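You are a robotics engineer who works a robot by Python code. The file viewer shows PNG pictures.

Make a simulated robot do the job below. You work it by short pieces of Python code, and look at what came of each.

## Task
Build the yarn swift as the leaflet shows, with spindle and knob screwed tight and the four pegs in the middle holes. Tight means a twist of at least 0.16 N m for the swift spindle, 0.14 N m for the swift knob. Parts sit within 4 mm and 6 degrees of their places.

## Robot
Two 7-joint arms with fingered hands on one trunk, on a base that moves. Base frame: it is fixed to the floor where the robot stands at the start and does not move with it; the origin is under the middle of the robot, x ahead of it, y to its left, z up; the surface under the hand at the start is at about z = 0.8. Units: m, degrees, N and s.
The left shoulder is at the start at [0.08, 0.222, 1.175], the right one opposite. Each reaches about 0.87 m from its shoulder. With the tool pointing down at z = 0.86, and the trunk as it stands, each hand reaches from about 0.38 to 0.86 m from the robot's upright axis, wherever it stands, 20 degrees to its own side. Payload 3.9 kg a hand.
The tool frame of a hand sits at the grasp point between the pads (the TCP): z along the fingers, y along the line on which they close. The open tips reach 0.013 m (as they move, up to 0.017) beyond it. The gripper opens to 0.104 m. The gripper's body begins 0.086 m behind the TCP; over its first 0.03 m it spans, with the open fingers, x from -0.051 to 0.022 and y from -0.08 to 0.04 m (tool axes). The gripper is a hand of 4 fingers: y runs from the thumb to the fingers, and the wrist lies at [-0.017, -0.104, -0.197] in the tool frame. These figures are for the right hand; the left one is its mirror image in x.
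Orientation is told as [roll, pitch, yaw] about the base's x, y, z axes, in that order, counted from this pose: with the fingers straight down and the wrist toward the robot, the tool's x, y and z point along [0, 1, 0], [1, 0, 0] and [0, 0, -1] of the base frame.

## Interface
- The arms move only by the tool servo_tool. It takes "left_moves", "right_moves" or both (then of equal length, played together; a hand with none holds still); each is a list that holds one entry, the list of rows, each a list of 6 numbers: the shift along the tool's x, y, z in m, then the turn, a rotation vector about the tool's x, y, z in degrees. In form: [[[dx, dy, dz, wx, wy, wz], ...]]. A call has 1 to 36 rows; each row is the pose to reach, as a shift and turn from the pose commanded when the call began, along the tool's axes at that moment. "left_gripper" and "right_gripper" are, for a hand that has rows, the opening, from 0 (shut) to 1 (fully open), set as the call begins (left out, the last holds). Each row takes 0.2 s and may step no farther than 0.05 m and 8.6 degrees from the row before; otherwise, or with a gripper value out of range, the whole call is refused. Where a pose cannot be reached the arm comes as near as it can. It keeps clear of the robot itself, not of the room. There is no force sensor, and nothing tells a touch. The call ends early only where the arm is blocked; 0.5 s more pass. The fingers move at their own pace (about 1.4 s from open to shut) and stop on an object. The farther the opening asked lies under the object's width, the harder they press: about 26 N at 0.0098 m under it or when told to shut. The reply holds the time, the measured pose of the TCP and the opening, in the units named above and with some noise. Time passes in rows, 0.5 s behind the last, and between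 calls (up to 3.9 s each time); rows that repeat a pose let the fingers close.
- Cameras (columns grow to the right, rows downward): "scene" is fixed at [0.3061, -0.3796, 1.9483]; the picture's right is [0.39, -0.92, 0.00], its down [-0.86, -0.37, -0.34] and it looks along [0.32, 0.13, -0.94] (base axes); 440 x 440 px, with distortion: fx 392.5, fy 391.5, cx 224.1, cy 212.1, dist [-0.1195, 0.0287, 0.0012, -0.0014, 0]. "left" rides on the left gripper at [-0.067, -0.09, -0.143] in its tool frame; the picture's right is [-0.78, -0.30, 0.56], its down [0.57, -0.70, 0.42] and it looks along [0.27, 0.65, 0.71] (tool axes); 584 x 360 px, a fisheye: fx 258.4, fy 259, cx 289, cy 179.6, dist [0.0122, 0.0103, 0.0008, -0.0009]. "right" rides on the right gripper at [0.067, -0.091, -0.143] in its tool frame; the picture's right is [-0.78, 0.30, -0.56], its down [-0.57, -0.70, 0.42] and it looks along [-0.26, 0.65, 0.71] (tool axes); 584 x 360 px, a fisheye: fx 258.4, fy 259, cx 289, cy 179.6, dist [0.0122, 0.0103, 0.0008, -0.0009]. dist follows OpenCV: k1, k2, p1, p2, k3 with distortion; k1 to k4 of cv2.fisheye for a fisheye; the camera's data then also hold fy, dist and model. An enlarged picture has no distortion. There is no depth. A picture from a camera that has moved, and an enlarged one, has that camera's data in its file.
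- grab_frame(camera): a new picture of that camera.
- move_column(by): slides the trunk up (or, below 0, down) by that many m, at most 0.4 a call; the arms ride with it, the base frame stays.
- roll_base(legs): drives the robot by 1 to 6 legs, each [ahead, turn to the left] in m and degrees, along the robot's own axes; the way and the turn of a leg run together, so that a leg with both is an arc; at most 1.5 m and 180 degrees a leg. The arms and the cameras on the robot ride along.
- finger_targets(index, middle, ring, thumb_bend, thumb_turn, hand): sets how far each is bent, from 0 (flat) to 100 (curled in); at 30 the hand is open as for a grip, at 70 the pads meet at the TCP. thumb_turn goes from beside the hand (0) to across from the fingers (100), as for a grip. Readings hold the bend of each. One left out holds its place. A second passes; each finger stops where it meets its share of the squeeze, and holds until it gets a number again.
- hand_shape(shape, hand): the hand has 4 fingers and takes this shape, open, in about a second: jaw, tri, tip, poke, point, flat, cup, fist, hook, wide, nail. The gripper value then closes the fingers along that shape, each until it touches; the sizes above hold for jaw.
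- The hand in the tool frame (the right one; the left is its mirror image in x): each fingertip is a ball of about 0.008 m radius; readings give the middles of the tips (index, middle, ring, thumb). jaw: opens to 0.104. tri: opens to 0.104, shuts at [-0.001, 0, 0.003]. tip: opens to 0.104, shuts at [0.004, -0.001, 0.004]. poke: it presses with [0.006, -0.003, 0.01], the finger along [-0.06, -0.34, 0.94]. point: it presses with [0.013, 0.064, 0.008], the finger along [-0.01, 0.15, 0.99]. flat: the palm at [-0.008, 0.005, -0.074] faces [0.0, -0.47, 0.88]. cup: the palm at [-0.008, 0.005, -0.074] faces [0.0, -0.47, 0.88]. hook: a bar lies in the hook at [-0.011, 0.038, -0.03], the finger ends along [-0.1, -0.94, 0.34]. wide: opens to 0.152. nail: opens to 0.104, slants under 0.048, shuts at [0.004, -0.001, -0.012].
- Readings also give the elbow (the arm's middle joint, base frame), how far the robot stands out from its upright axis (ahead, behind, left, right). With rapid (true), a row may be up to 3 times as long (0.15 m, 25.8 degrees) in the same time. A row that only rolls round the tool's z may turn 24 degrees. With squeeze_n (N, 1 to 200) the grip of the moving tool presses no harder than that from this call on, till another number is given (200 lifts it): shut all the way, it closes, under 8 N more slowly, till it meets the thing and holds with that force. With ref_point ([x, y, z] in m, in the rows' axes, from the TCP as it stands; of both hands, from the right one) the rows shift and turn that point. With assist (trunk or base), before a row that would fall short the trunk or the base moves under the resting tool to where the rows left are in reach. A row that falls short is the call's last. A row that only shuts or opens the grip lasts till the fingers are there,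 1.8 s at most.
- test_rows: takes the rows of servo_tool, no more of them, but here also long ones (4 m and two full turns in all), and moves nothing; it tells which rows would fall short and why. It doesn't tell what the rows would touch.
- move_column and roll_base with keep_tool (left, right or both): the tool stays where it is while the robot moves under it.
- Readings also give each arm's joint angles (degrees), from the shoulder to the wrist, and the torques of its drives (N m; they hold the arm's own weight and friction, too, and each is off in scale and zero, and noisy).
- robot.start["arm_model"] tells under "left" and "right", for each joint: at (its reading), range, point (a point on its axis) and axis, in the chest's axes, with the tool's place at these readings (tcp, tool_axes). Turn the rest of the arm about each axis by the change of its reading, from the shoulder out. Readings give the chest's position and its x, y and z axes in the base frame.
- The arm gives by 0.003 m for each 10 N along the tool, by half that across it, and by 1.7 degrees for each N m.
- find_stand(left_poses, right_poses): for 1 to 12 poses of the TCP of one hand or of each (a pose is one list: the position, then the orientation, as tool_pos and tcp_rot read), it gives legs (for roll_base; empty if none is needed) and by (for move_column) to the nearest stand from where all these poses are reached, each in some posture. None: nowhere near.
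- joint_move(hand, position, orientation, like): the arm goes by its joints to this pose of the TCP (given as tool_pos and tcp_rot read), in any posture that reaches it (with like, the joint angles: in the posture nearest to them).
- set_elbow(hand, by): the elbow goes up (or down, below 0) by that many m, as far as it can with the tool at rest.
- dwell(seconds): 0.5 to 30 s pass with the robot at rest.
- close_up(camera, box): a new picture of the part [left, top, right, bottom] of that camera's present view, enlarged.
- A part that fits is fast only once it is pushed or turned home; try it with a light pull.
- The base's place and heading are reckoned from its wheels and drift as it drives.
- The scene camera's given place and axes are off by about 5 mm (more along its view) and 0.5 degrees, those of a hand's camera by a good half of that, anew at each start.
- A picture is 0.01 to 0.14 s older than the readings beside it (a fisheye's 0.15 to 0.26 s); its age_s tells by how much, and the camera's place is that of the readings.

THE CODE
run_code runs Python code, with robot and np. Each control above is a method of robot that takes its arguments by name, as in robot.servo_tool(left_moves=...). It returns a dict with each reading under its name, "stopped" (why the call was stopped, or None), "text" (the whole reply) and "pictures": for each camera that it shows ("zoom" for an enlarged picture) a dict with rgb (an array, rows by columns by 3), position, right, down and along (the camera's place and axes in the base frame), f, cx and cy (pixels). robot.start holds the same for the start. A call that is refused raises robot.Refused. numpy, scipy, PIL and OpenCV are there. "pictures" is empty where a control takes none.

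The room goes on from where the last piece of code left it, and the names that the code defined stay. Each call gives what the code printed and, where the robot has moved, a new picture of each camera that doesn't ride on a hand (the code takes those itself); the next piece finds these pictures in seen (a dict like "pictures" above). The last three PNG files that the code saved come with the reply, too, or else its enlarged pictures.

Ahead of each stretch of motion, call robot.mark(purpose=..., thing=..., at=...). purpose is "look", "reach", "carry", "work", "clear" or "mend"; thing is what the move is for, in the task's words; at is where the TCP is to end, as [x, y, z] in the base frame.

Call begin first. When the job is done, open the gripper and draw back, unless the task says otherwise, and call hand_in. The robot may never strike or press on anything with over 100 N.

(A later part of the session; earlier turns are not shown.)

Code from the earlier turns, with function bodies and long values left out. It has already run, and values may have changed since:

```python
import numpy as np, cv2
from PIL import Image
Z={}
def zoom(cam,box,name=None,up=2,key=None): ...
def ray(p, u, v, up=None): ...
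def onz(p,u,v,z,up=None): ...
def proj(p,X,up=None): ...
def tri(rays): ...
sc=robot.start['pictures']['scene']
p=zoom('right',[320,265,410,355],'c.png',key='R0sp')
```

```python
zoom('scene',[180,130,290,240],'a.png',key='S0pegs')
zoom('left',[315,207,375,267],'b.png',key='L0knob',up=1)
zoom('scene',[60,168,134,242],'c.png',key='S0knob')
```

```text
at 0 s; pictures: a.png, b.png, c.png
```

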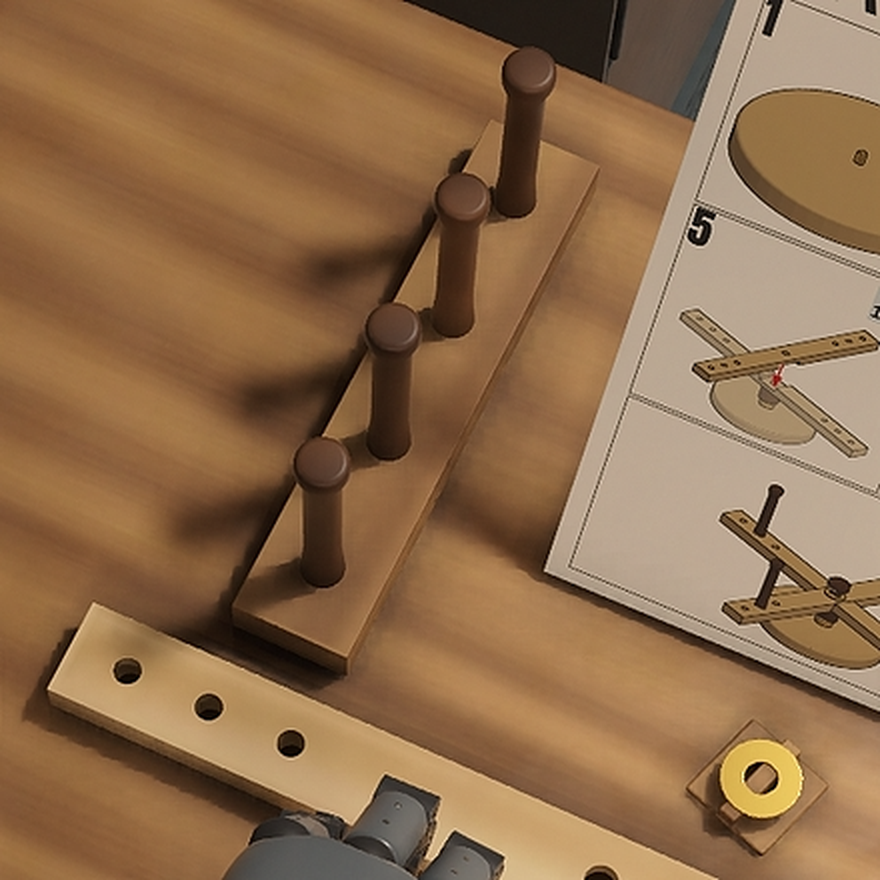

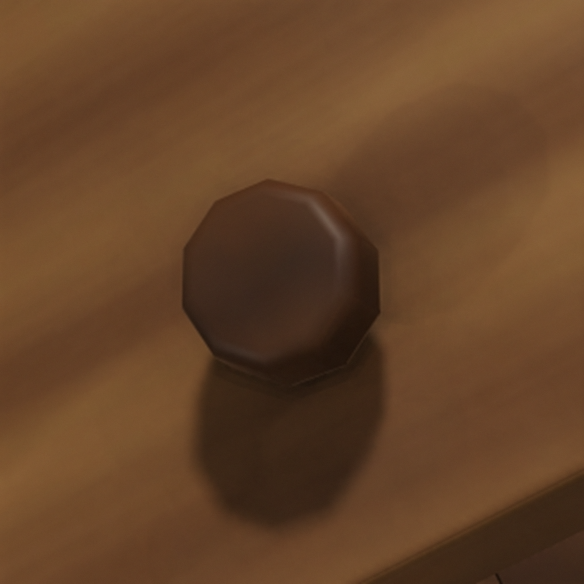

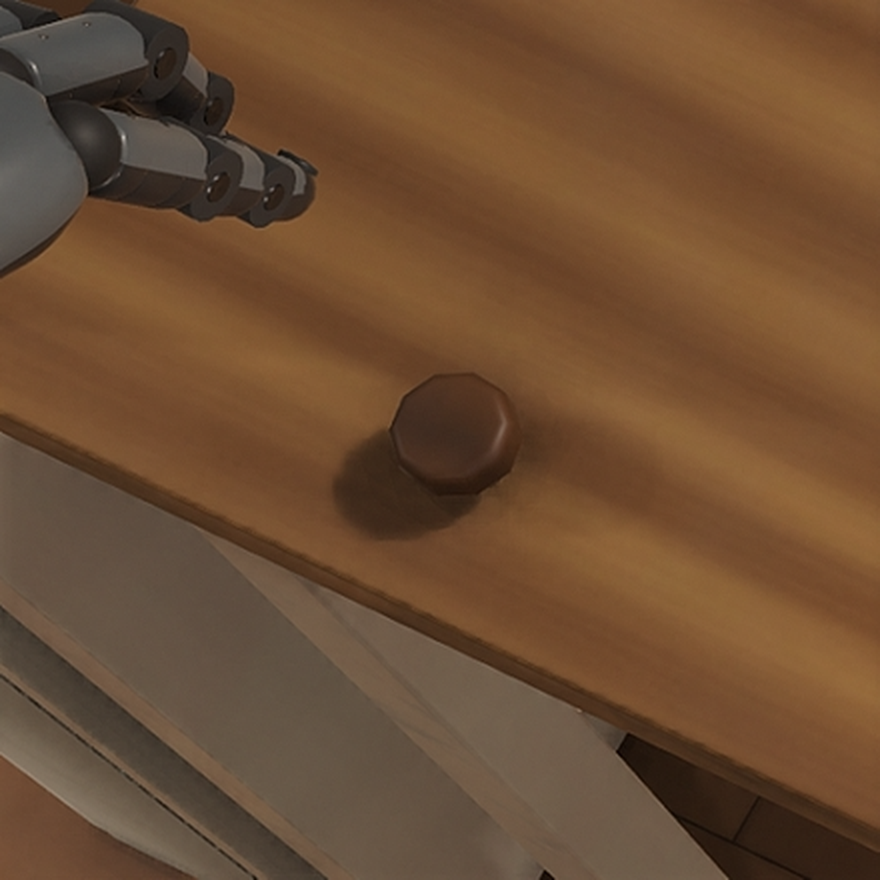

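```python
zoom('right',[270,180,324,234],'a.png',key='R0wash',up=1)
zoom('right',[0,60,54,114],'b.png',key='R0knob',up=1)
zoom('scene',[225,195,299,269],'c.png',key='S0wash')
```

```text
at 0 s; pictures: a.png, b.png, c.png
```

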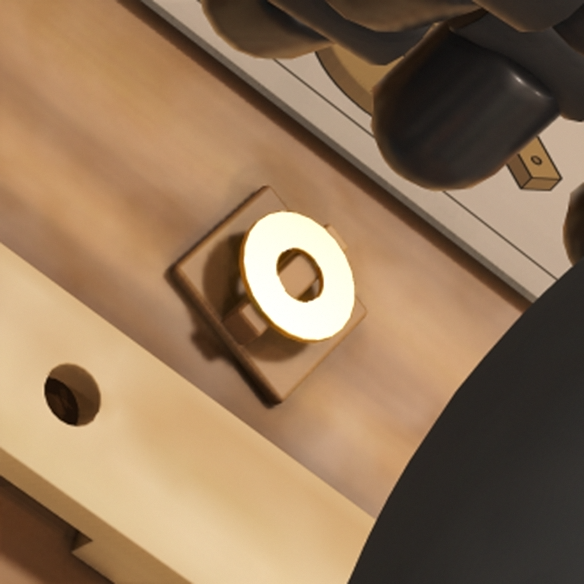

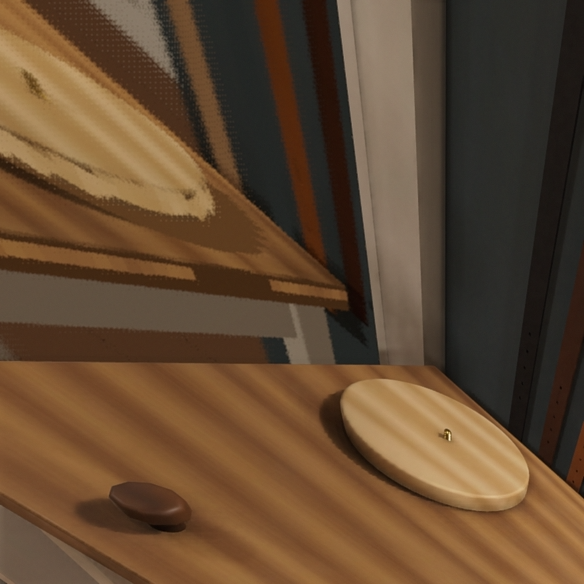

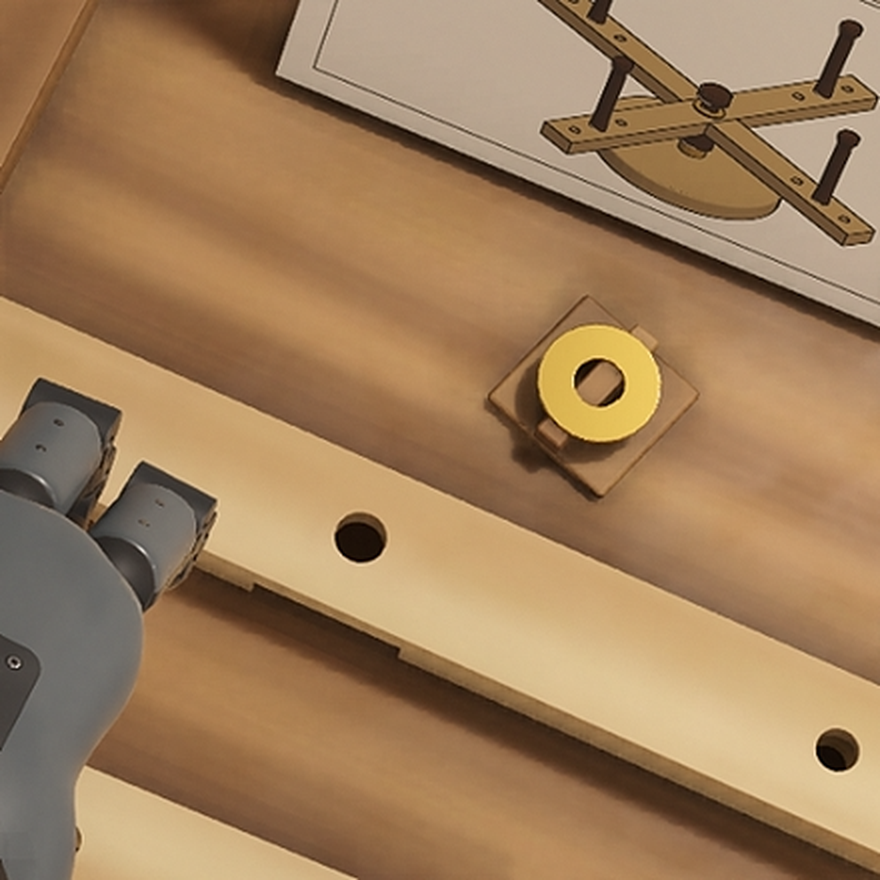

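```python
from scipy.optimize import least_squares
from scipy.spatial.transform import Rotation as Rot
OBS=[]
def ob(view,**pts):
    for n,(u,v) in pts.items(): OBS.append((view,n,u,v))
ob('S0base',stud=(429,400)); ob('L0base',stud=(443,546)); ob('R0base',stud=(657,501))
ob('S0sp',sptop=(519,464),AR1=(391,752),AR2=(268,700),AR3=(145,648),ARf=(501,720),ARn=(459,859),BR2=(69,248),BR1=(187,301),BRn=(246,402))
ob('R0sp',sptop=(802,350),AR1=(568,735),AR2=(450,665),AR3=(327,592),ARf=(653,677),ARn=(645,895),BRn=(389,227))
ob('S0mid',AR3=(799,606),BR3=(602,143),BR2=(722,196),BR1=(841,250))
ob('R0arms',AL1=(328,805),AL2=(459,883),AL3=(585,957),BL1=(262,273),BL2=(377,357),BL3=(489,437),Bc=(864,709),wash=(1024,625),ALf=(283,679),BLf=(229,170),BLn=(124,259))
ob('L0arms',AL1=(757,1012),AL2=(853,954),AL3=(957,893),BL1=(357,1043),BL2=(417,1003),BL3=(482,960),Bc=(760,777),BR3=(1117,541),wash=(700,709),P1=(353,770),P2=(275,753),P3=(212,738),P4=(160,727),ALf=(644,1034),BLf=(294,1056),BLn=(340,1087))
ob('S0pegs',BL1=(127,671),BL2=(209,707),BL3=(291,743),P1=(322,461),P2=(393,326),P3=(462,196),P4=(529,69),wash=(761,777),BLf=(94,602),BLn=(49,689))
ob('S0wash',Bc=(360,537),BR3=(837,750),wash=(599,382))
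ob('R0wash',wash=(299,275),Bc=(73,395))
ob('R0pegs',P1=(609,608),P2=(749,462),P3=(862,341),P4=(954,240),BL1=(131,1089))
ob('S0knob',knob=(451,427)); ob('L0knob',knob=(262,274)); ob('R0knob',knob=(147,499))
CORR={'S':np.zeros(6),'L':np.zeros(6),'R':np.zeros(6)}
def corrected(p,c):
    R=np.array([p['right'],p['down'],p['along']],float).T
    U,_,Vt=np.linalg.svd(R);R=U@Vt
    R2=R@Rot.from_rotvec(c[3:]).as_matrix()
    q=dict(p); q['position']=np.array(p['position'])+R@c[:3]; q['right'],q['down'],q['along']=R2.T
    return q
def V(key): return corrected(Z[key],CORR[key[0]])
def bundle(OBS,extra=None,verbose=True):
    names=sorted({o[1] for o in OBS}); names=[n for n in names if len({o[0] for o in OBS if o[1]==n})>1]
    obs=[o for o in OBS if o[1] in names]
    X0=[]
    for n in names:
        rs=[ray(V(o[0]),o[2],o[3]) for o in obs if o[1]==n]
        if np.ptp([r[0] for r in rs],axis=0).max()<0.01: X0.append(rs[0][0]+rs[0][1]*(0.82-rs[0][0][2])/rs[0][1][2])
        else: X0.append(tri(rs)[0])
    X0=np.array(X0)
    sig={'S':np.r_[[.004,.004,.007],[np.radians(.4)]*3],'L':np.r_[[.002,.002,.003],[np.radians(.25)]*3],'R':np.r_[[.002,.002,.003],[np.radians(.25)]*3]}
    def unpack(x): return {'S':x[:6],'L':x[6:12],'R':x[12:18]},dict(zip(names,x[18:].reshape(-1,3)))
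    def res(x,det=False):
        C,P=unpack(x); out=[]; vs={k:corrected(Z[k],C[k[0]]) for k in {o[0] for o in obs}}
        D=[]
        for k,n,u,v in obs:
            o,d=ray(vs[k],u,v); e=P[n]-o; e=e-d*(e@d)
            out+=list(e/0.0004); D.append((k,n,np.linalg.norm(e)*1000))
        for k in 'SLR': out+=list(C[k]/sig[k])
        out+=list(((x[18:].reshape(-1,3)-X0)/0.1).ravel())
        if extra: out+=list(extra(P))
        return D if det else np.array(out)
    s=least_squares(res,np.r_[CORR['S'],CORR['L'],CORR['R'],X0.ravel()],loss='soft_l1',x_scale=0.001)
    C,P=unpack(s.x); CORR.update(C)
    if verbose:
        for k in C: print(k,C[k][:3]*1000,np.degrees(C[k][3:]))
        for n in P: print(n,P[n])
        D=res(s.x,True); print('rms',np.sqrt(np.mean([d[2]**2 for d in D])),[(d[0],d[1],round(d[2],1)) for d in D if d[2]>0.6])
    return P
def extra(P):
    top=[n for n in P if n[:2] in('AL','AR','BL','BR','Bc')]
    zm=np.mean([P[n][2] for n in top])
    out=[(P[n][2]-zm)/0.0003 for n in top]
    zm=np.mean([P['P%d'%i][2] for i in range(1,5)])
    out+=[(P['P%d'%i][2]-zm)/0.0005 for i in range(1,5)]
    return out
P=bundle(OBS,extra)
```

```text
S [1.9024 0.8078 3.0489] [ 0.0233  0.     -0.0177]
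L [ 0.6917 -0.7463 -2.2114] [0.0859 0.0114 0.4208]
R [-1.6838 -1.0138 -0.3414] [ 0.0919  0.0903 -0.118 ]
AL1 [ 0.5414 -0.2311  0.8183]
AL2 [ 0.5412 -0.2659  0.8183]
AL3 [ 0.5408 -0.3007  0.8183]
ALf [ 0.5608 -0.2064  0.8182]
AR1 [ 0.5388 -0.6291  0.8183]
AR2 [ 0.539  -0.5945  0.8183]
AR3 [ 0.5393 -0.5596  0.8183]
ARf [ 0.5583 -0.6538  0.8183]
ARn [ 0.5192 -0.6539  0.8183]
BL1 [ 0.6496 -0.1427  0.8184]
BL2 [ 0.6484 -0.1773  0.8183]
BL3 [ 0.6472 -0.2122  0.8183]
BLf [ 0.6702 -0.119   0.8183]
BLn [ 0.631  -0.1174  0.8182]
BR1 [ 0.634  -0.5403  0.8183]
BR2 [ 0.6356 -0.5055  0.8183]
BR3 [ 0.6369 -0.4707  0.8183]
BRn [ 0.6137 -0.5643  0.8183]
Bc [ 0.642  -0.3414  0.8183]
P1 [ 0.7175 -0.1961  0.9238]
P2 [ 0.777  -0.1991  0.9237]
P3 [ 0.8363 -0.2021  0.9238]
P4 [ 0.8961 -0.2048  0.9233]
knob [0.5589 0.1516 0.8241]
sptop [ 0.6102 -0.6255  0.8752]
stud [0.8442 0.145  0.8369]
wash [ 0.7056 -0.3828  0.8136]
rms 4.049776804782943 [('L0arms', 'ALf', np.float64(0.7)), ('L0arms', 'BLf', np.float64(0.9)), ('R0pegs', 'BL1', np.float64(34.5))]
at 0 s; pictures: none, as the robot has not moved
```

```python
OBS=[o if not(o[0]=='R0pegs' and o[1]=='BL1') else ('R0pegs','BL2',131,1089) for o in OBS]
P=bundle(OBS,extra,verbose=False); print(CORR)
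def zon(key,u,v,xy):
    # height where ray passes nearest the vertical line through xy
    o,d=ray(V(key),u,v); t=(np.array(xy[:2])-o[:2])@d[:2]/(d[:2]@d[:2]); X=o+d*t
    return round(X[2],4), round(np.linalg.norm(X[:2]-xy[:2]),4)
print('table',zon('R0arms',113,294,P['BLn']),zon('L0arms',339,1106,P['BLn']),zon('L0arms',294,1078,P['BLf']),zon('R0sp',570,886,P['ARn']),zon('R0sp',328,236,P['BRn']), zon('S0sp',440,865,P['ARn']))
print('stud base',zon('L0base',467,570,P['stud']),zon('R0base',662,537,P['stud']))
print('spindle: shoulder',zon('R0sp',762,354,P['sptop']),'collar top',zon('R0sp',568,370,P['sptop']), 'bottom',zon('R0sp',512,372,P['sptop']))
def circ(key,pts,z):
    Q=np.array([onz(V(key),u,v,z)[:2] for u,v in pts])
    A=np.c_[2*Q,np.ones(len(Q))]; s=np.linalg.lstsq(A,(Q**2).sum(1),rcond=None)[0]
    r=np.sqrt(s[2]+s[0]**2+s[1]**2)
    return s[:2],r,np.std(np.linalg.norm(Q-s[:2],axis=1))
print('base',circ('S0base',[(89,460),(460,133),(640,180),(200,232),(779,420),(420,732),(200,660)],0.825))
print('spacer top',[circ('S0sp',[(323,135),(388,71),(457,137),(390,200)],z) for z in (0.83,0.84)], 'hole',circ('S0sp',[(364,135),(388,112),(413,136),(389,160)],0.835))
print('spacer bottom',circ('S0sp',[(296,160),(310,200),(360,224),(335,219)],0.80))
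print('collar',circ('S0sp',[(403,490),(440,451),(465,454),(502,520),(460,553),(418,536)],0.816))
print('shaft',circ('S0sp',[(487,470),(509,449),(531,470),(509,492)],0.866))
print('washer',circ('S0wash',[(538,382),(599,324),(661,382),(599,441)],0.8136),circ('S0wash',[(574,382),(599,358),(625,382),(599,407)],0.8136))
print('hole Bc',circ('S0wash',[(334,537),(360,512),(386,537),(360,562)],0.8183),'peg hole',circ('S0wash',[(815,750),(837,728),(859,750),(837,772)],0.8183))
print('Ac',circ('S0mid',[(311,419),(336,394),(360,419),(336,443)],0.809))
print('notch',[onz(V('S0mid'),u,v,0.8183) for u,v in[(294,314),(240,457),(437,376),(386,513)]])
print('knob',circ('L0knob',[(183,280),(268,180),(215,201),(185,315),(215,356)],0.821),circ('S0knob',[(389,430),(403,395),(434,374),(472,373),(505,393)],0.821))
print('peg head',circ('S0pegs',[(294,464),(322,436),(350,464),(322,492)],0.92))
print('peg base',zon('R0pegs',395,915,P['P1']),zon('L0arms',351,936,P['P1']))
print('peg shaft',[onz(V('S0pegs'),u,v,0.87) for u,v in[(303,525),(342,525)]],[onz(V('S0pegs'),u,v,0.822) for u,v in[(301,566),(345,566)]])
print('stand',[onz(V('S0wash'),u,v,0.803) for u,v in[(487,397),(587,294),(700,396),(599,497)]],[onz(V('S0wash'),u,v,0.811) for u,v in[(538,430),(556,446),(640,326),(658,343)]])
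print('rack',[onz(V('S0pegs'),u,v,0.82) for u,v in[(233,607),(347,657),(599,167),(491,120)]])
sc['up']=1; Z['Sfull']=sc
print('table',[onz(V('Sfull'),u,v,0.80) for u,v in[(128,89),(57,200),(354,341),(381,252)]])
print('leaflet',[onz(V('Sfull'),u,v,0.80) for u,v in[(248,201),(373,254)]])
```

```text
{'S': array([ 0.003 ,  0.0006, -0.0001,  0.0007, -0.0001, -0.0008]), 'L': array([ 0.0003, -0.0003, -0.0018,  0.0011, -0.0001,  0.007 ]), 'R': array([-0.0013, -0.0007,  0.0002,  0.002 ,  0.0012, -0.0024])}
table (np.float64(0.7991), np.float64(0.0001)) (np.float64(0.799), np.float64(0.0009)) (np.float64(0.7952), np.float64(0.0006)) (np.float64(0.7976), np.float64(0.0002)) (np.float64(0.7983), np.float64(0.0001)) (np.float64(0.7986), np.float64(0.0))
stud base (np.float64(0.8249), np.float64(0.0001)) (np.float64(0.8236), np.float64(0.0012))
spindle: shoulder (np.float64(0.864), np.float64(0.0002)) collar top (np.float64(0.8136), np.float64(0.0004)) bottom (np.float64(0.7977), np.float64(0.0))
base (array([0.8449, 0.1453]), np.float64(0.09880901766648743), np.float64(0.0005408600797931774))
spacer top [(array([ 0.6985, -0.578 ]), np.float64(0.018658837665614388), np.float64(6.437047922123346e-05)), (array([ 0.695 , -0.5763]), np.float64(0.01849196665314692), np.float64(6.379479668231039e-05))] hole (array([ 0.6964, -0.5768]), np.float64(0.006848751918899597), np.float64(3.484804159382573e-05))
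spacer bottom (array([ 0.6959, -0.5766]), np.float64(0.016548298900684287), np.float64(1.8048047698540603e-05))
collar (array([ 0.6109, -0.6271]), np.float64(0.013944004194012696), np.float64(0.00011337330409366464))
shaft (array([ 0.6111, -0.6276]), np.float64(0.00573617325737453), np.float64(5.650122662766834e-05))
washer (array([ 0.7066, -0.3841]), np.float64(0.01584809936788144), np.float64(1.4879676697010586e-06)) (array([ 0.7066, -0.3841]), np.float64(0.0066053972231533194), np.float64(3.3561695484748906e-05))
hole Bc (array([ 0.6426, -0.3425]), np.float64(0.006585896595262), np.float64(5.567959505353581e-06)) peg hole (array([ 0.6376, -0.4721]), np.float64(0.005550752547781948), np.float64(6.321252387169376e-05))
Ac (array([ 0.5405, -0.4317]), np.float64(0.006615018727721585), np.float64(3.615103720661708e-06))
notch [array([ 0.5606, -0.4111,  0.8183]), array([ 0.5191, -0.4114,  0.8183]), array([ 0.5599, -0.4524,  0.8183]), array([ 0.5204, -0.4525,  0.8183])]
knob (array([0.5596, 0.1517]), np.float64(0.01687385669971146), np.float64(0.0003039344287734813)) (array([0.5597, 0.1534]), np.float64(0.01671518163315006), np.float64(0.0001960628532347706))
peg head (array([ 0.7191, -0.1965]), np.float64(0.010572041198983412), np.float64(0.0004566251827968659))
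peg base (np.float64(0.8209), np.float64(0.0004)) (np.float64(0.8205), np.float64(0.0007))
peg shaft [array([ 0.7134, -0.1907,  0.87  ]), array([ 0.7191, -0.2042,  0.87  ])] [array([ 0.7153, -0.1882,  0.822 ]), array([ 0.7219, -0.2041,  0.822 ])]
stand [array([ 0.6952, -0.3586,  0.803 ]), array([ 0.7319, -0.3726,  0.803 ]), array([ 0.717 , -0.4094,  0.803 ]), array([ 0.6811, -0.3948,  0.803 ])] [array([ 0.6893, -0.374 ,  0.811 ]), array([ 0.687 , -0.3798,  0.811 ]), array([ 0.726 , -0.3884,  0.811 ]), array([ 0.7235, -0.3943,  0.811 ])]
rack [array([ 0.6899, -0.1703,  0.82  ]), array([ 0.6881, -0.2193,  0.82  ]), array([ 0.9259, -0.2309,  0.82  ]), array([ 0.9289, -0.1818,  0.82  ])]
table [array([0.9967, 0.2844, 0.8   ]), array([0.5243, 0.2929, 0.8   ]), array([ 0.4788, -0.712 ,  0.8   ]), array([ 0.7627, -0.7128,  0.8   ])]
leaflet [array([ 0.7589, -0.2733,  0.8   ]), array([ 0.7468, -0.691 ,  0.8   ])]
at 0 s; pictures: none, as the robot has not moved
```

```python
for n in P: print(n,P[n],end='; ')
print()
print(tri([ray(V('L0base'),305,259),ray(V('R0base'),1053,549)]),tri([ray(V('L0base'),106,39),ray(V('R0base'),1101,335)]),tri([ray(V('L0base'),91,334),ray(V('R0base'),944,375)]))
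zoom('scene',[0,0,220,260],'a.png',key='S0left')
zoom('scene',[40,250,240,440],'b.png',key='S0rob')
zoom('left',[20,0,300,300],'c.png',key='L0left')
```

```text
AL1 [ 0.5422 -0.2317  0.8164]; AL2 [ 0.5421 -0.2666  0.8164]; AL3 [ 0.5417 -0.3016  0.8164]; ALf [ 0.5617 -0.2068  0.8163]; AR1 [ 0.5399 -0.6314  0.8164]; AR2 [ 0.5401 -0.5966  0.8164]; AR3 [ 0.5404 -0.5616  0.8164]; ARf [ 0.5595 -0.6562  0.8164]; ARn [ 0.5202 -0.6563  0.8164]; BL1 [ 0.6509 -0.1426  0.8165]; BL2 [ 0.6498 -0.1776  0.8164]; BL3 [ 0.6486 -0.2126  0.8164]; BLf [ 0.6716 -0.119   0.8164]; BLn [ 0.6322 -0.1174  0.8163]; BR1 [ 0.6355 -0.5422  0.8164]; BR2 [ 0.637  -0.5072  0.8164]; BR3 [ 0.6384 -0.4722  0.8164]; BRn [ 0.6151 -0.5663  0.8164]; Bc [ 0.6434 -0.3424  0.8164]; P1 [ 0.7191 -0.1964  0.9224]; P2 [ 0.7789 -0.1994  0.9222]; P3 [ 0.8385 -0.2024  0.9223]; P4 [ 0.8985 -0.205   0.9219]; knob [0.5596 0.1528 0.8222]; sptop [ 0.6116 -0.6278  0.8735]; stud [0.8463 0.1464 0.835 ]; wash [ 0.7073 -0.3839  0.8117]; 
(array([1.1228, 0.1607, 0.7559]), [0.00026019240064233806, 0.0002601924006424066]) (array([1.1212, 0.1603, 0.8574]), [0.00019784917665291007, 0.00019784917665266377]) (array([1.128 , 0.2318, 0.7854]), [7.828250896095541e-06, 7.828250896198743e-06])
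at 0 s; pictures: a.png, b.png, c.png
```

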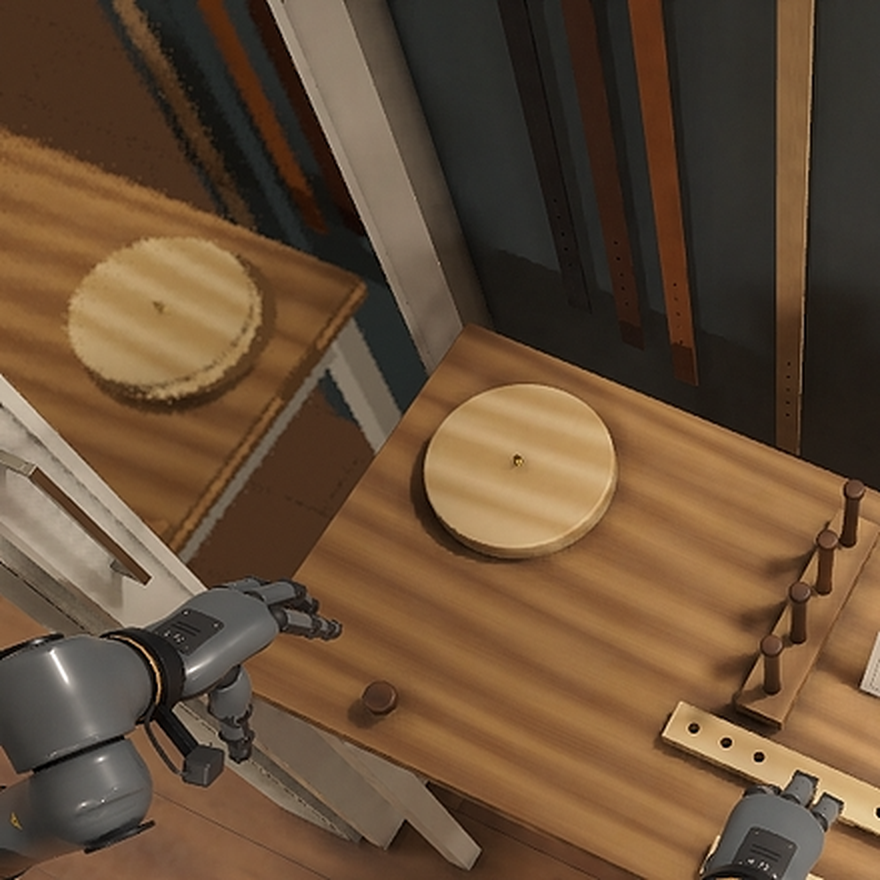

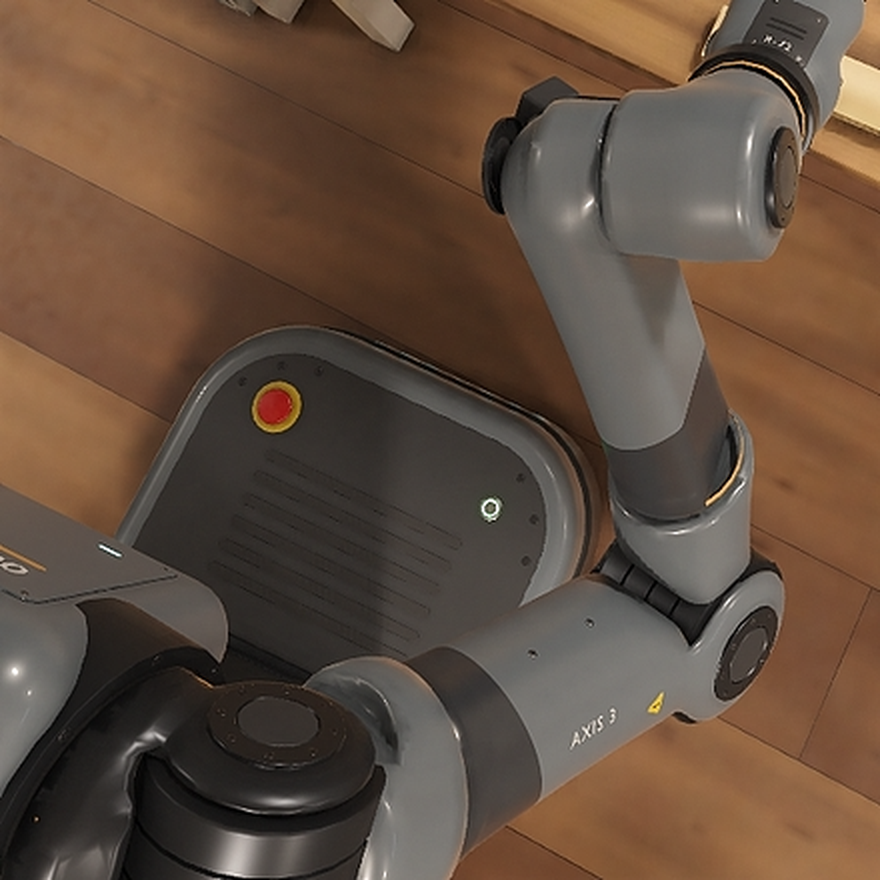

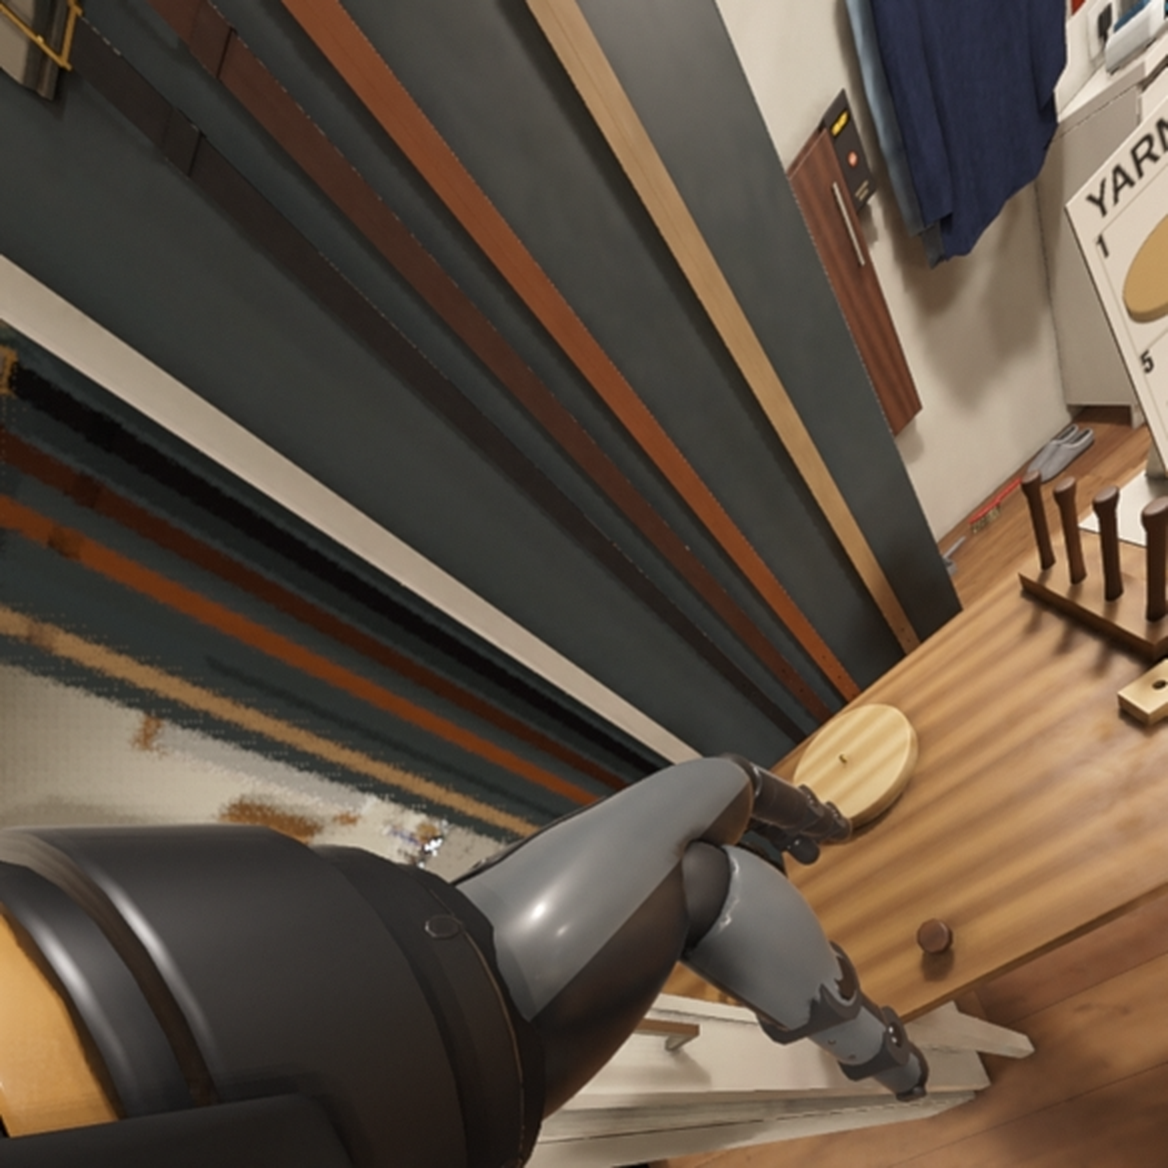

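```python
print('mirror stud',onz(V('S0left'),158,305,0.835),'corner',onz(V('S0left'),365,283,0.797),onz(V('S0left'),467,324,0.797))
print('door foot',[onz(V('S0left'),u,v,0.0) for u,v in[(388,850),(350,840),(472,868)]])
print('handle',tri([ray(V('S0left'),148,583),ray(V('L0left'),698,1030)]),tri([ray(V('S0left'),112,570),ray(V('L0left'),668,1048)]))
print('door foot',tri([ray(V('S0left'),388,850),ray(V('L0left'),989,1084)]),'leg',tri([ray(V('S0left'),472,868),ray(V('L0left'),1033,1051)]))
print('robot base',[onz(V('S0rob'),u,v,0.25) for u,v in[(400,345),(190,400),(595,520)]])
print('right leg',onz(V('Sfull'),291,337,0.0))
AM=robot.start['arm_model']
def fk(hand,q,all=False):
    m=AM[hand]; T=np.eye(4); pts=[];axs=[]
    for i in range(7):
        a=np.array(m['axis'][i]);a=a/np.linalg.norm(a); p=np.array(m['point'][i])
        pts.append(T[:3,:3]@p+T[:3,3]); axs.append(T[:3,:3]@a)
        R=Rot.from_rotvec(a*np.radians(q[i]-m['at'][i])).as_matrix()
        M=np.eye(4);M[:3,:3]=R;M[:3,3]=p-R@p; T=T@M
    pos=T[:3,:3]@np.array(m['tcp'])+T[:3,3]; R=T[:3,:3]@np.array(m['tool_axes']).T
    return (pos,R,np.array(pts),np.array(axs)) if all else (pos,R)
R0=np.array([[0,1,0],[1,0,0],[0,0,-1]],float).T
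def rpy2R(rpy): return Rot.from_euler('xyz',rpy,degrees=True).as_matrix()@R0
def R2rpy(R): return Rot.from_matrix(R@R0.T).as_euler('xyz',degrees=True)
def ik(hand,pos,R,q0,chest=(0,0,1.1712),head=0,w=0.002,margin=3):
    Rc=Rot.from_euler('z',head,degrees=True).as_matrix()
    pos=Rc.T@(np.array(pos)-np.array(chest)); R=Rc.T@R
    rg=np.array(AM[hand]['range']); lo=rg[:,0]+margin; hi=rg[:,1]-margin
    q0=np.clip(q0,lo+1e-3,hi-1e-3)
    def f(q):
        p,Rr=fk(hand,q); return np.r_[(p-pos)*1000,np.degrees(Rot.from_matrix(Rr@R.T).as_rotvec())*3,w*(q-q0)]
    s=least_squares(f,q0,bounds=(lo,hi),max_nfev=60)
    return s.x,np.linalg.norm(s.fun[:6])
p,R,pts,axs=fk('right',AM['right']['at'],True); print(pts)
def meet(i,j): return tri([(pts[i],axs[i]),(pts[j],axs[j])])
print(meet(0,1),meet(1,2),meet(2,3),meet(3,4),meet(4,5),meet(5,6))
```

```text
mirror stud [0.8652 0.5962 0.835 ] corner [1.0022 0.4293 0.797 ] [0.9974 0.2958 0.797 ]
door foot [array([0.5159, 0.3997, 0.    ]), array([0.5065, 0.4645, 0.    ]), array([0.5424, 0.2608, 0.    ])]
handle (array([0.5511, 0.3516, 0.9288]), [0.000500315048525104, 0.0005003150485250773]) (array([0.5488, 0.3845, 0.9346]), [0.0012945803276500016, 0.0012945803276499116])
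door foot (array([ 0.519 ,  0.4005, -0.0019]), [0.002860077351069453, 0.002860077351069606]) leg (array([ 0.543 ,  0.2611, -0.0008]), [0.0004733472799501127, 0.0004733472799500008])
robot base [array([0.2417, 0.0369, 0.25  ]), array([0.1141, 0.204 , 0.25  ]), array([ 0.171 , -0.2134,  0.25  ])]
right leg [ 0.5017 -0.6495  0.    ]
[[ 0.0698 -0.1535  0.0001]
 [ 0.0772 -0.2226  0.0014]
 [ 0.1078 -0.2607 -0.0703]
 [ 0.207  -0.3475 -0.2268]
 [ 0.28   -0.3171 -0.1459]
 [ 0.397  -0.2921  0.0619]
 [ 0.4302 -0.2921  0.018 ]]
(array([ 0.0735, -0.2198,  0.0106]), [0.010278044952300204, 0.010278044952300199]) (array([ 0.0772, -0.2226,  0.0014]), [1.6216007887152823e-05, 1.6216007887165766e-05]) (array([ 0.1931, -0.3485, -0.2322]), [0.014894264075891976, 0.014894264075892024]) (array([ 0.2204, -0.3516, -0.2319]), [0.014912896616923172, 0.014912896616923204]) (array([ 0.378 , -0.2354,  0.0476]), [2.6981304207338608e-05, 2.6981304207371205e-05]) (array([ 0.397 , -0.2921,  0.0619]), [3.7987880441077074e-05, 3.798788044116442e-05])
at 0 s; pictures: none, as the robot has not moved
```

```python
import time
def yawrange(hand,pos,chest,head,y0,step=10,margin=4):
    q=np.array(AM[hand]['at'],float)
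    q,e=ik(hand,pos,rpy2R([0,0,y0]),q,chest,head,margin=margin)
    if e>1: return None
    out=[]
    for s in(-1,1):
        qq=q.copy(); y=y0
        while abs(y-y0)<300:
            q2,e=ik(hand,pos,rpy2R([0,0,y+s*step]),qq,chest,head,w=0.02,margin=margin)
            if e>1 or np.abs(q2-qq).max()>45: break
            qq=q2;y+=s*step
        out.append(y)
    return out
t=time.time()
for st in [(0.15,0,0),(0.22,0,0),(0.22,-0.06,0),(0.28,-0.06,0),(0.25,-0.1,15),(0.28,-0.12,25)]:
  for h in (1.17,):
    ch=(st[0],st[1],h)
    print(st,h,'R disc',yawrange('right',(0.846,0.146,0.84),ch,st[2],50),'R top',yawrange('right',(0.846,0.146,0.92),ch,st[2],50),'L disc',yawrange('left',(0.846,0.146,0.90),ch,st[2],-10),
      'sp',yawrange('right',(0.6116,-0.6278,0.81),ch,st[2],-20),'A',yawrange('right',(0.541,-0.476,0.81),ch,st[2],0),'wash',yawrange('right',(0.707,-0.384,0.812),ch,st[2],20),
      'farL R',yawrange('right',(0.963,0.263,0.98),ch,st[2],45),'farL L',yawrange('left',(0.963,0.263,0.98),ch,st[2],0),'P4',yawrange('right',(0.8985,-0.205,0.91),ch,st[2],10))
print(time.time()-t)
```

```text
(0.15, 0, 0) 1.17 R disc [-10, 60] R top [-20, 70] L disc [-90, 100] sp [-170, 60] A [-230, 190] wash [-180, 180] farL R None farL L [-20, 50] P4 [-80, 60]
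(0.22, 0, 0) 1.17 R disc [-40, 90] R top [-50, 100] L disc [-150, 80] sp [-210, 140] A [-250, 200] wash [-210, 200] farL R None farL L [-60, 90] P4 [-110, 100]
(0.22, -0.06, 0) 1.17 R disc [-20, 80] R top [-30, 90] L disc [-150, 100] sp [-230, 170] A [-10, 210] wash [-120, 210] farL R None farL L [-50, 90] P4 [-100, 110]
(0.28, -0.06, 0) 1.17 R disc [-40, 110] R top [-50, 120] L disc [-220, 80] sp [-240, 170] A None wash [-110, 220] farL R None farL L [-90, 120] P4 [-80, 160]
(0.25, -0.1, 15) 1.17 R disc [-40, 120] R top [-50, 120] L disc [-110, 90] sp [-250, 170] A None wash [-110, 230] farL R None farL L [-30, 70] P4 [-90, 210]
(0.28, -0.12, 25) 1.17 R disc [-70, 150] R top [-30, 160] L disc [-100, 90] sp [-260, 170] A None wash None farL R [25, 55] farL L [-20, 60] P4 [-80, 230]
134.35445380210876
at 0 s; pictures: none, as the robot has not moved
```

```python
_K={}
for h in AM:
    A=np.array(AM[h]['axis']);A/=np.linalg.norm(A,axis=1)[:,None]
    Ks=[np.array([[0,-a[2],a[1]],[a[2],0,-a[0]],[-a[1],a[0],0]]) for a in A]
    _K[h]=(A,np.array(AM[h]['point']),Ks,[K@K for K in Ks],np.array(AM[h]['at']),np.array(AM[h]['tcp']),np.array(AM[h]['tool_axes']).T,np.array(AM[h]['range']))
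I3=np.eye(3)
def fk(hand,q,all=False):
    A,Pp,Ks,K2,at,tcp,ta,_=_K[hand]; R=I3;t=np.zeros(3);pts=np.zeros((7,3));axs=np.zeros((7,3))
    th=np.radians(q-at);s=np.sin(th);c=1-np.cos(th)
    for i in range(7):
        pts[i]=R@Pp[i]+t; axs[i]=R@A[i]
        R=R@(I3+s[i]*Ks[i]+c[i]*K2[i]); t=pts[i]-R@Pp[i]
    return (R@tcp+t,R@ta,pts,axs) if all else (R@tcp+t,R@ta)
def ik(hand,pos,R,q0,chest=(0,0,1.1712),head=0,margin=3,it=60,w=None):
    c,s=np.cos(np.radians(head)),np.sin(np.radians(head)); Rc=np.array([[c,-s,0],[s,c,0],[0,0,1]])
    pos=Rc.T@(np.array(pos)-np.array(chest)); R=Rc.T@R
    rg=_K[hand][7]; lo=rg[:,0]+margin; hi=rg[:,1]-margin; q=np.clip(np.array(q0,float),lo,hi)
    for k in range(it):
        p,Rr,pts,axs=fk(hand,q,True)
        e=np.r_[pos-p,0.2*cv2.Rodrigues(R@Rr.T)[0].ravel()]
        if np.linalg.norm(e)<1e-4: break
        J=np.vstack([np.cross(axs,p-pts).T,0.2*axs.T])
        for _ in range(3):
            dq=J.T@np.linalg.solve(J@J.T+1e-4*np.eye(6),e)
            bad=((q>=hi-1e-6)&(dq>1e-9))|((q<=lo+1e-6)&(dq<-1e-9))
            if not bad.any(): break
            J[:,bad]=0
        dq=np.degrees(dq); m=np.abs(dq).max()
        if m>15: dq*=15/m
        q=np.clip(q+dq,lo,hi)
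    return q,np.linalg.norm(e)*1000
t=time.time()
for sx in (0.15,0.18):
  for dc in [(0.70,0.07),(0.68,0.05)]:
    ch=(sx,0,1.17)
    print(sx,dc,'R',yawrange('right',(*dc,0.84),ch,0,40),yawrange('right',(*dc,0.92),ch,0,40),'L',yawrange('left',(*dc,0.91),ch,0,-20),
     'pegs',[yawrange('right',(dc[0]+0.165*np.cos(a),dc[1]+0.165*np.sin(a),1.0),ch,0,35) for a in np.radians([0,45,90,135,180,270])])
print(time.time()-t)
```

```text
0.15 (0.7, 0.07) R [-50, 160] [-30, 170] L [-230, 50] pegs [[-45, 75], [-25, 75], [-45, 115], [-95, 205], [-45, 265], [-125, 225]]
0.15 (0.68, 0.05) R [-50, 230] [-30, 230] L [-240, 50] pegs [[-55, 85], [-35, 85], [-15, 135], [-95, 255], None, [-125, 225]]
0.18 (0.7, 0.07) R [-50, 230] [-30, 230] L [-240, 50] pegs [[-55, 85], [-35, 85], [-55, 125], [-95, 245], None, [-125, 235]]
0.18 (0.68, 0.05) R [-50, 240] [-30, 240] L [-240, 40] pegs [[-65, 105], [-45, 105], [-5, 145], [-95, 265], None, [-125, 235]]
3.8226654529571533
at 0 s; pictures: none, as the robot has not moved
```

```python
from scipy.interpolate import PchipInterpolator
LAST={}; LOG=[]
CMD={}
def meas(r,h): return np.array(r[h+'_tool_pos'],float),rpy2R(r[h+'_tcp_rot'])
def note(r,hands=('left','right'),quiet=False):
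    LAST.clear(); LAST.update({k:v for k,v in r.items() if k not in('pictures','text')}); LOG.append(dict(LAST))
    if not quiet:
        print('t',r['time_s'],'stopped',r['stopped'])
        for h in hands:
            print(' ',h,r[h+'_tool_pos'],r[h+'_tcp_rot'],'w',r[h+'_grip_width'],'elbow',r[h+'_elbow'],'q',r[h+'_joint angles'],'tq',r[h+'_joint torques'])
    return r
def sync(hands=('left','right')):
    for h in hands: CMD[h]=meas(LAST,h)
robot.mark(purpose='reach',thing='swift base',at=[0.6615,0.1364,1.0262])
r=note(robot.roll_base(legs=[[0.17,0]])); print(r['text']); sync()
```

```text
t 2.1 stopped None
  left [0.6602, 0.1355, 1.0271] [0.1, 0.1, 0.0] w 0.1036 elbow [0.4136, 0.3449, 0.9692] q [29.6, 31.1, -24.2, 136.5, 23.3, -114.5, 48.6] tq [7.9, 2.58, 7.66, 4.76, -1.22, 0.39, 0.14]
  right [0.6687, -0.2762, 1.0371] [0.0, 0.0, 0.0] w 0.1036 elbow [0.3769, -0.3496, 0.9444] q [21.0, 27.3, 2.5, 134.0, 26.5, -114.3, 22.8] tq [11.68, 4.2, 3.19, 5.1, -0.64, 0.84, 0.19]
time_s: 2.1
left_tool_pos: [0.6602, 0.1355, 1.0271]
left_tcp_rot: [0.1, 0.1, 0.0]
left_grip_width: 0.1036
left_shape: jaw
left_bend: [30.0, 30.0, 30.0, 30.0, 98.0]
left_fingertips: [[-0.0113, 0.0596, 0.0035], [0.0106, 0.0598, 0.004], [0.035, 0.06, 0.0], [0.0001, -0.0608, 0.001]]
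left_joint angles: [29.6, 31.1, -24.2, 136.5, 23.3, -114.5, 48.6]
left_joint torques: [7.9, 2.58, 7.66, 4.76, -1.22, 0.39, 0.14]
left_elbow: [0.4136, 0.3449, 0.9692]
right_tool_pos: [0.6687, -0.2762, 1.0371]
right_tcp_rot: [0.0, 0.0, 0.0]
right_grip_width: 0.1036
right_shape: jaw
right_bend: [30.0, 30.0, 30.0, 30.0, 98.0]
right_fingertips: [[0.0117, 0.0587, 0.0033], [-0.0113, 0.0598, 0.0038], [-0.035, 0.0603, 0.0], [0.0001, -0.0601, 0.0006]]
right_joint angles: [21.0, 27.3, 2.5, 134.0, 26.5, -114.3, 22.8]
right_joint torques: [11.68, 4.2, 3.19, 5.1, -0.64, 0.84, 0.19]
right_elbow: [0.3769, -0.3496, 0.9444]
trunk travel left (down, up): [-0.625, 0.315]
robot x, y, heading: [0.1725, -0.004, 0.1]
stands out: [0.578, 0.241, 0.422, 0.417]
chest position: [0.1684, -0.0009, 1.1723]
chest axes: [[1.0, -0.0007, 0.0009], [0.0007, 1.0, 0.0], [-0.0009, 0.0, 1.0]]
at 2 s; pictures: scene
```

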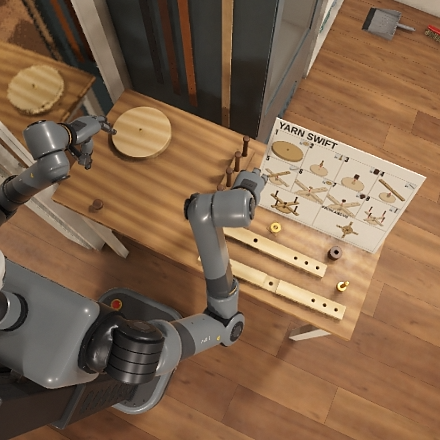

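```python
for i in range(3):
    r=robot.grab_frame(camera='right'); p=r['pictures']['right']; print(p['position'],p['along'],[k for k in r.keys()])
Image.fromarray(p['rgb']).save('r.png')
r=robot.grab_frame(camera='left'); pl=r['pictures']['left']
Image.fromarray(np.vstack([pl['rgb'],p['rgb']])).resize((876,1080),Image.LANCZOS).save('r.png')
def zoomat(cam,X,half,name=None,key=None,up=2):
    p=robot.grab_frame(camera=cam)['pictures'][cam]; p=corrected(dict(p),CORR[cam[0].upper()])
    u,v=proj(p,X,1); H,W=p['rgb'].shape[:2]
    u=np.clip(u,half,W-half); v=np.clip(v,half,H-half)
    return zoom(cam,[round(u-half),round(v-half),round(u+half),round(v+half)],name,up=up,key=key)
```

```text
[ 0.5781 -0.2098  1.1815] [ 0.6491 -0.2655 -0.7129] ['stopped', 'text', 'taken', 'pictures']
[ 0.5781 -0.2098  1.1815] [ 0.6491 -0.2655 -0.7129] ['stopped', 'text', 'taken', 'pictures']
[ 0.5781 -0.2098  1.1815] [ 0.6491 -0.2655 -0.7129] ['stopped', 'text', 'taken', 'pictures']
at 2 s; pictures: r.png
```

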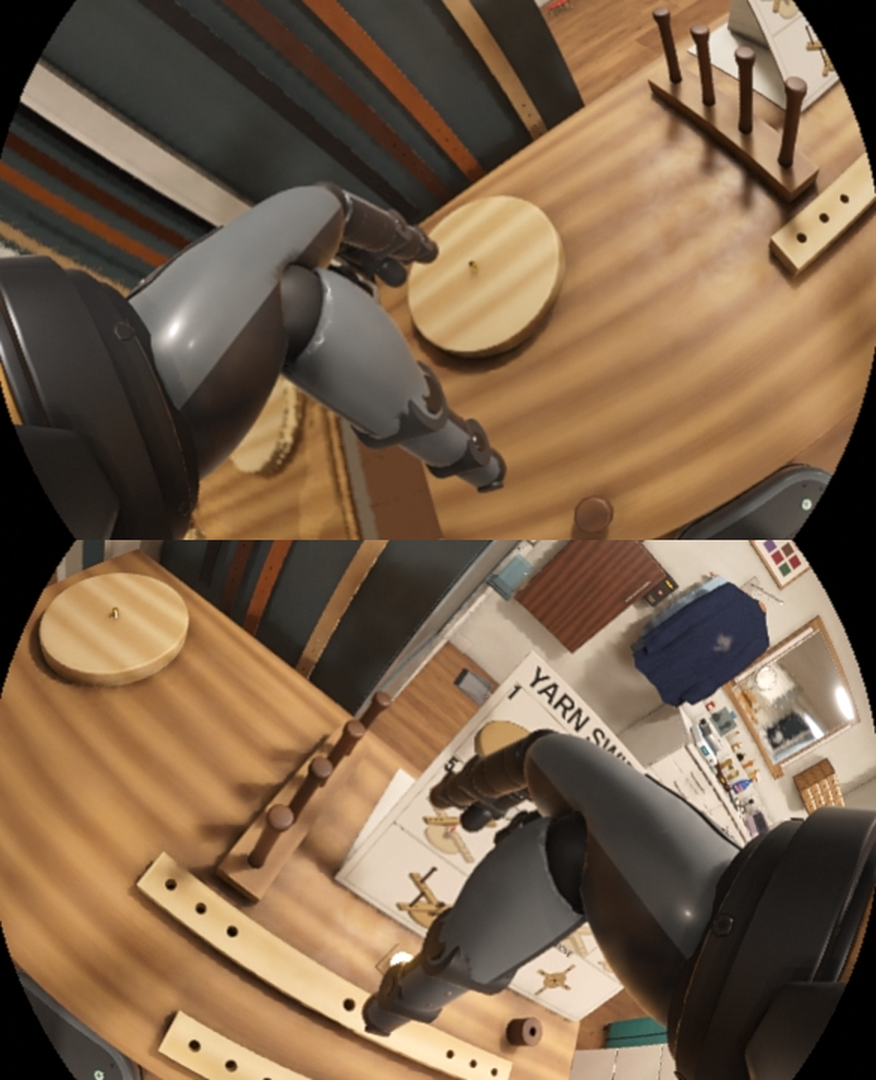

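```python
zoom('right',[85,165,265,345],'a.png',key='R1arms')
zoom('left',[420,0,584,190],'b.png',key='L1arms')
zoom('right',[260,270,380,360],'c.png',key='R1sp')
```

```text
at 2 s; pictures: a.png, b.png, c.png
```

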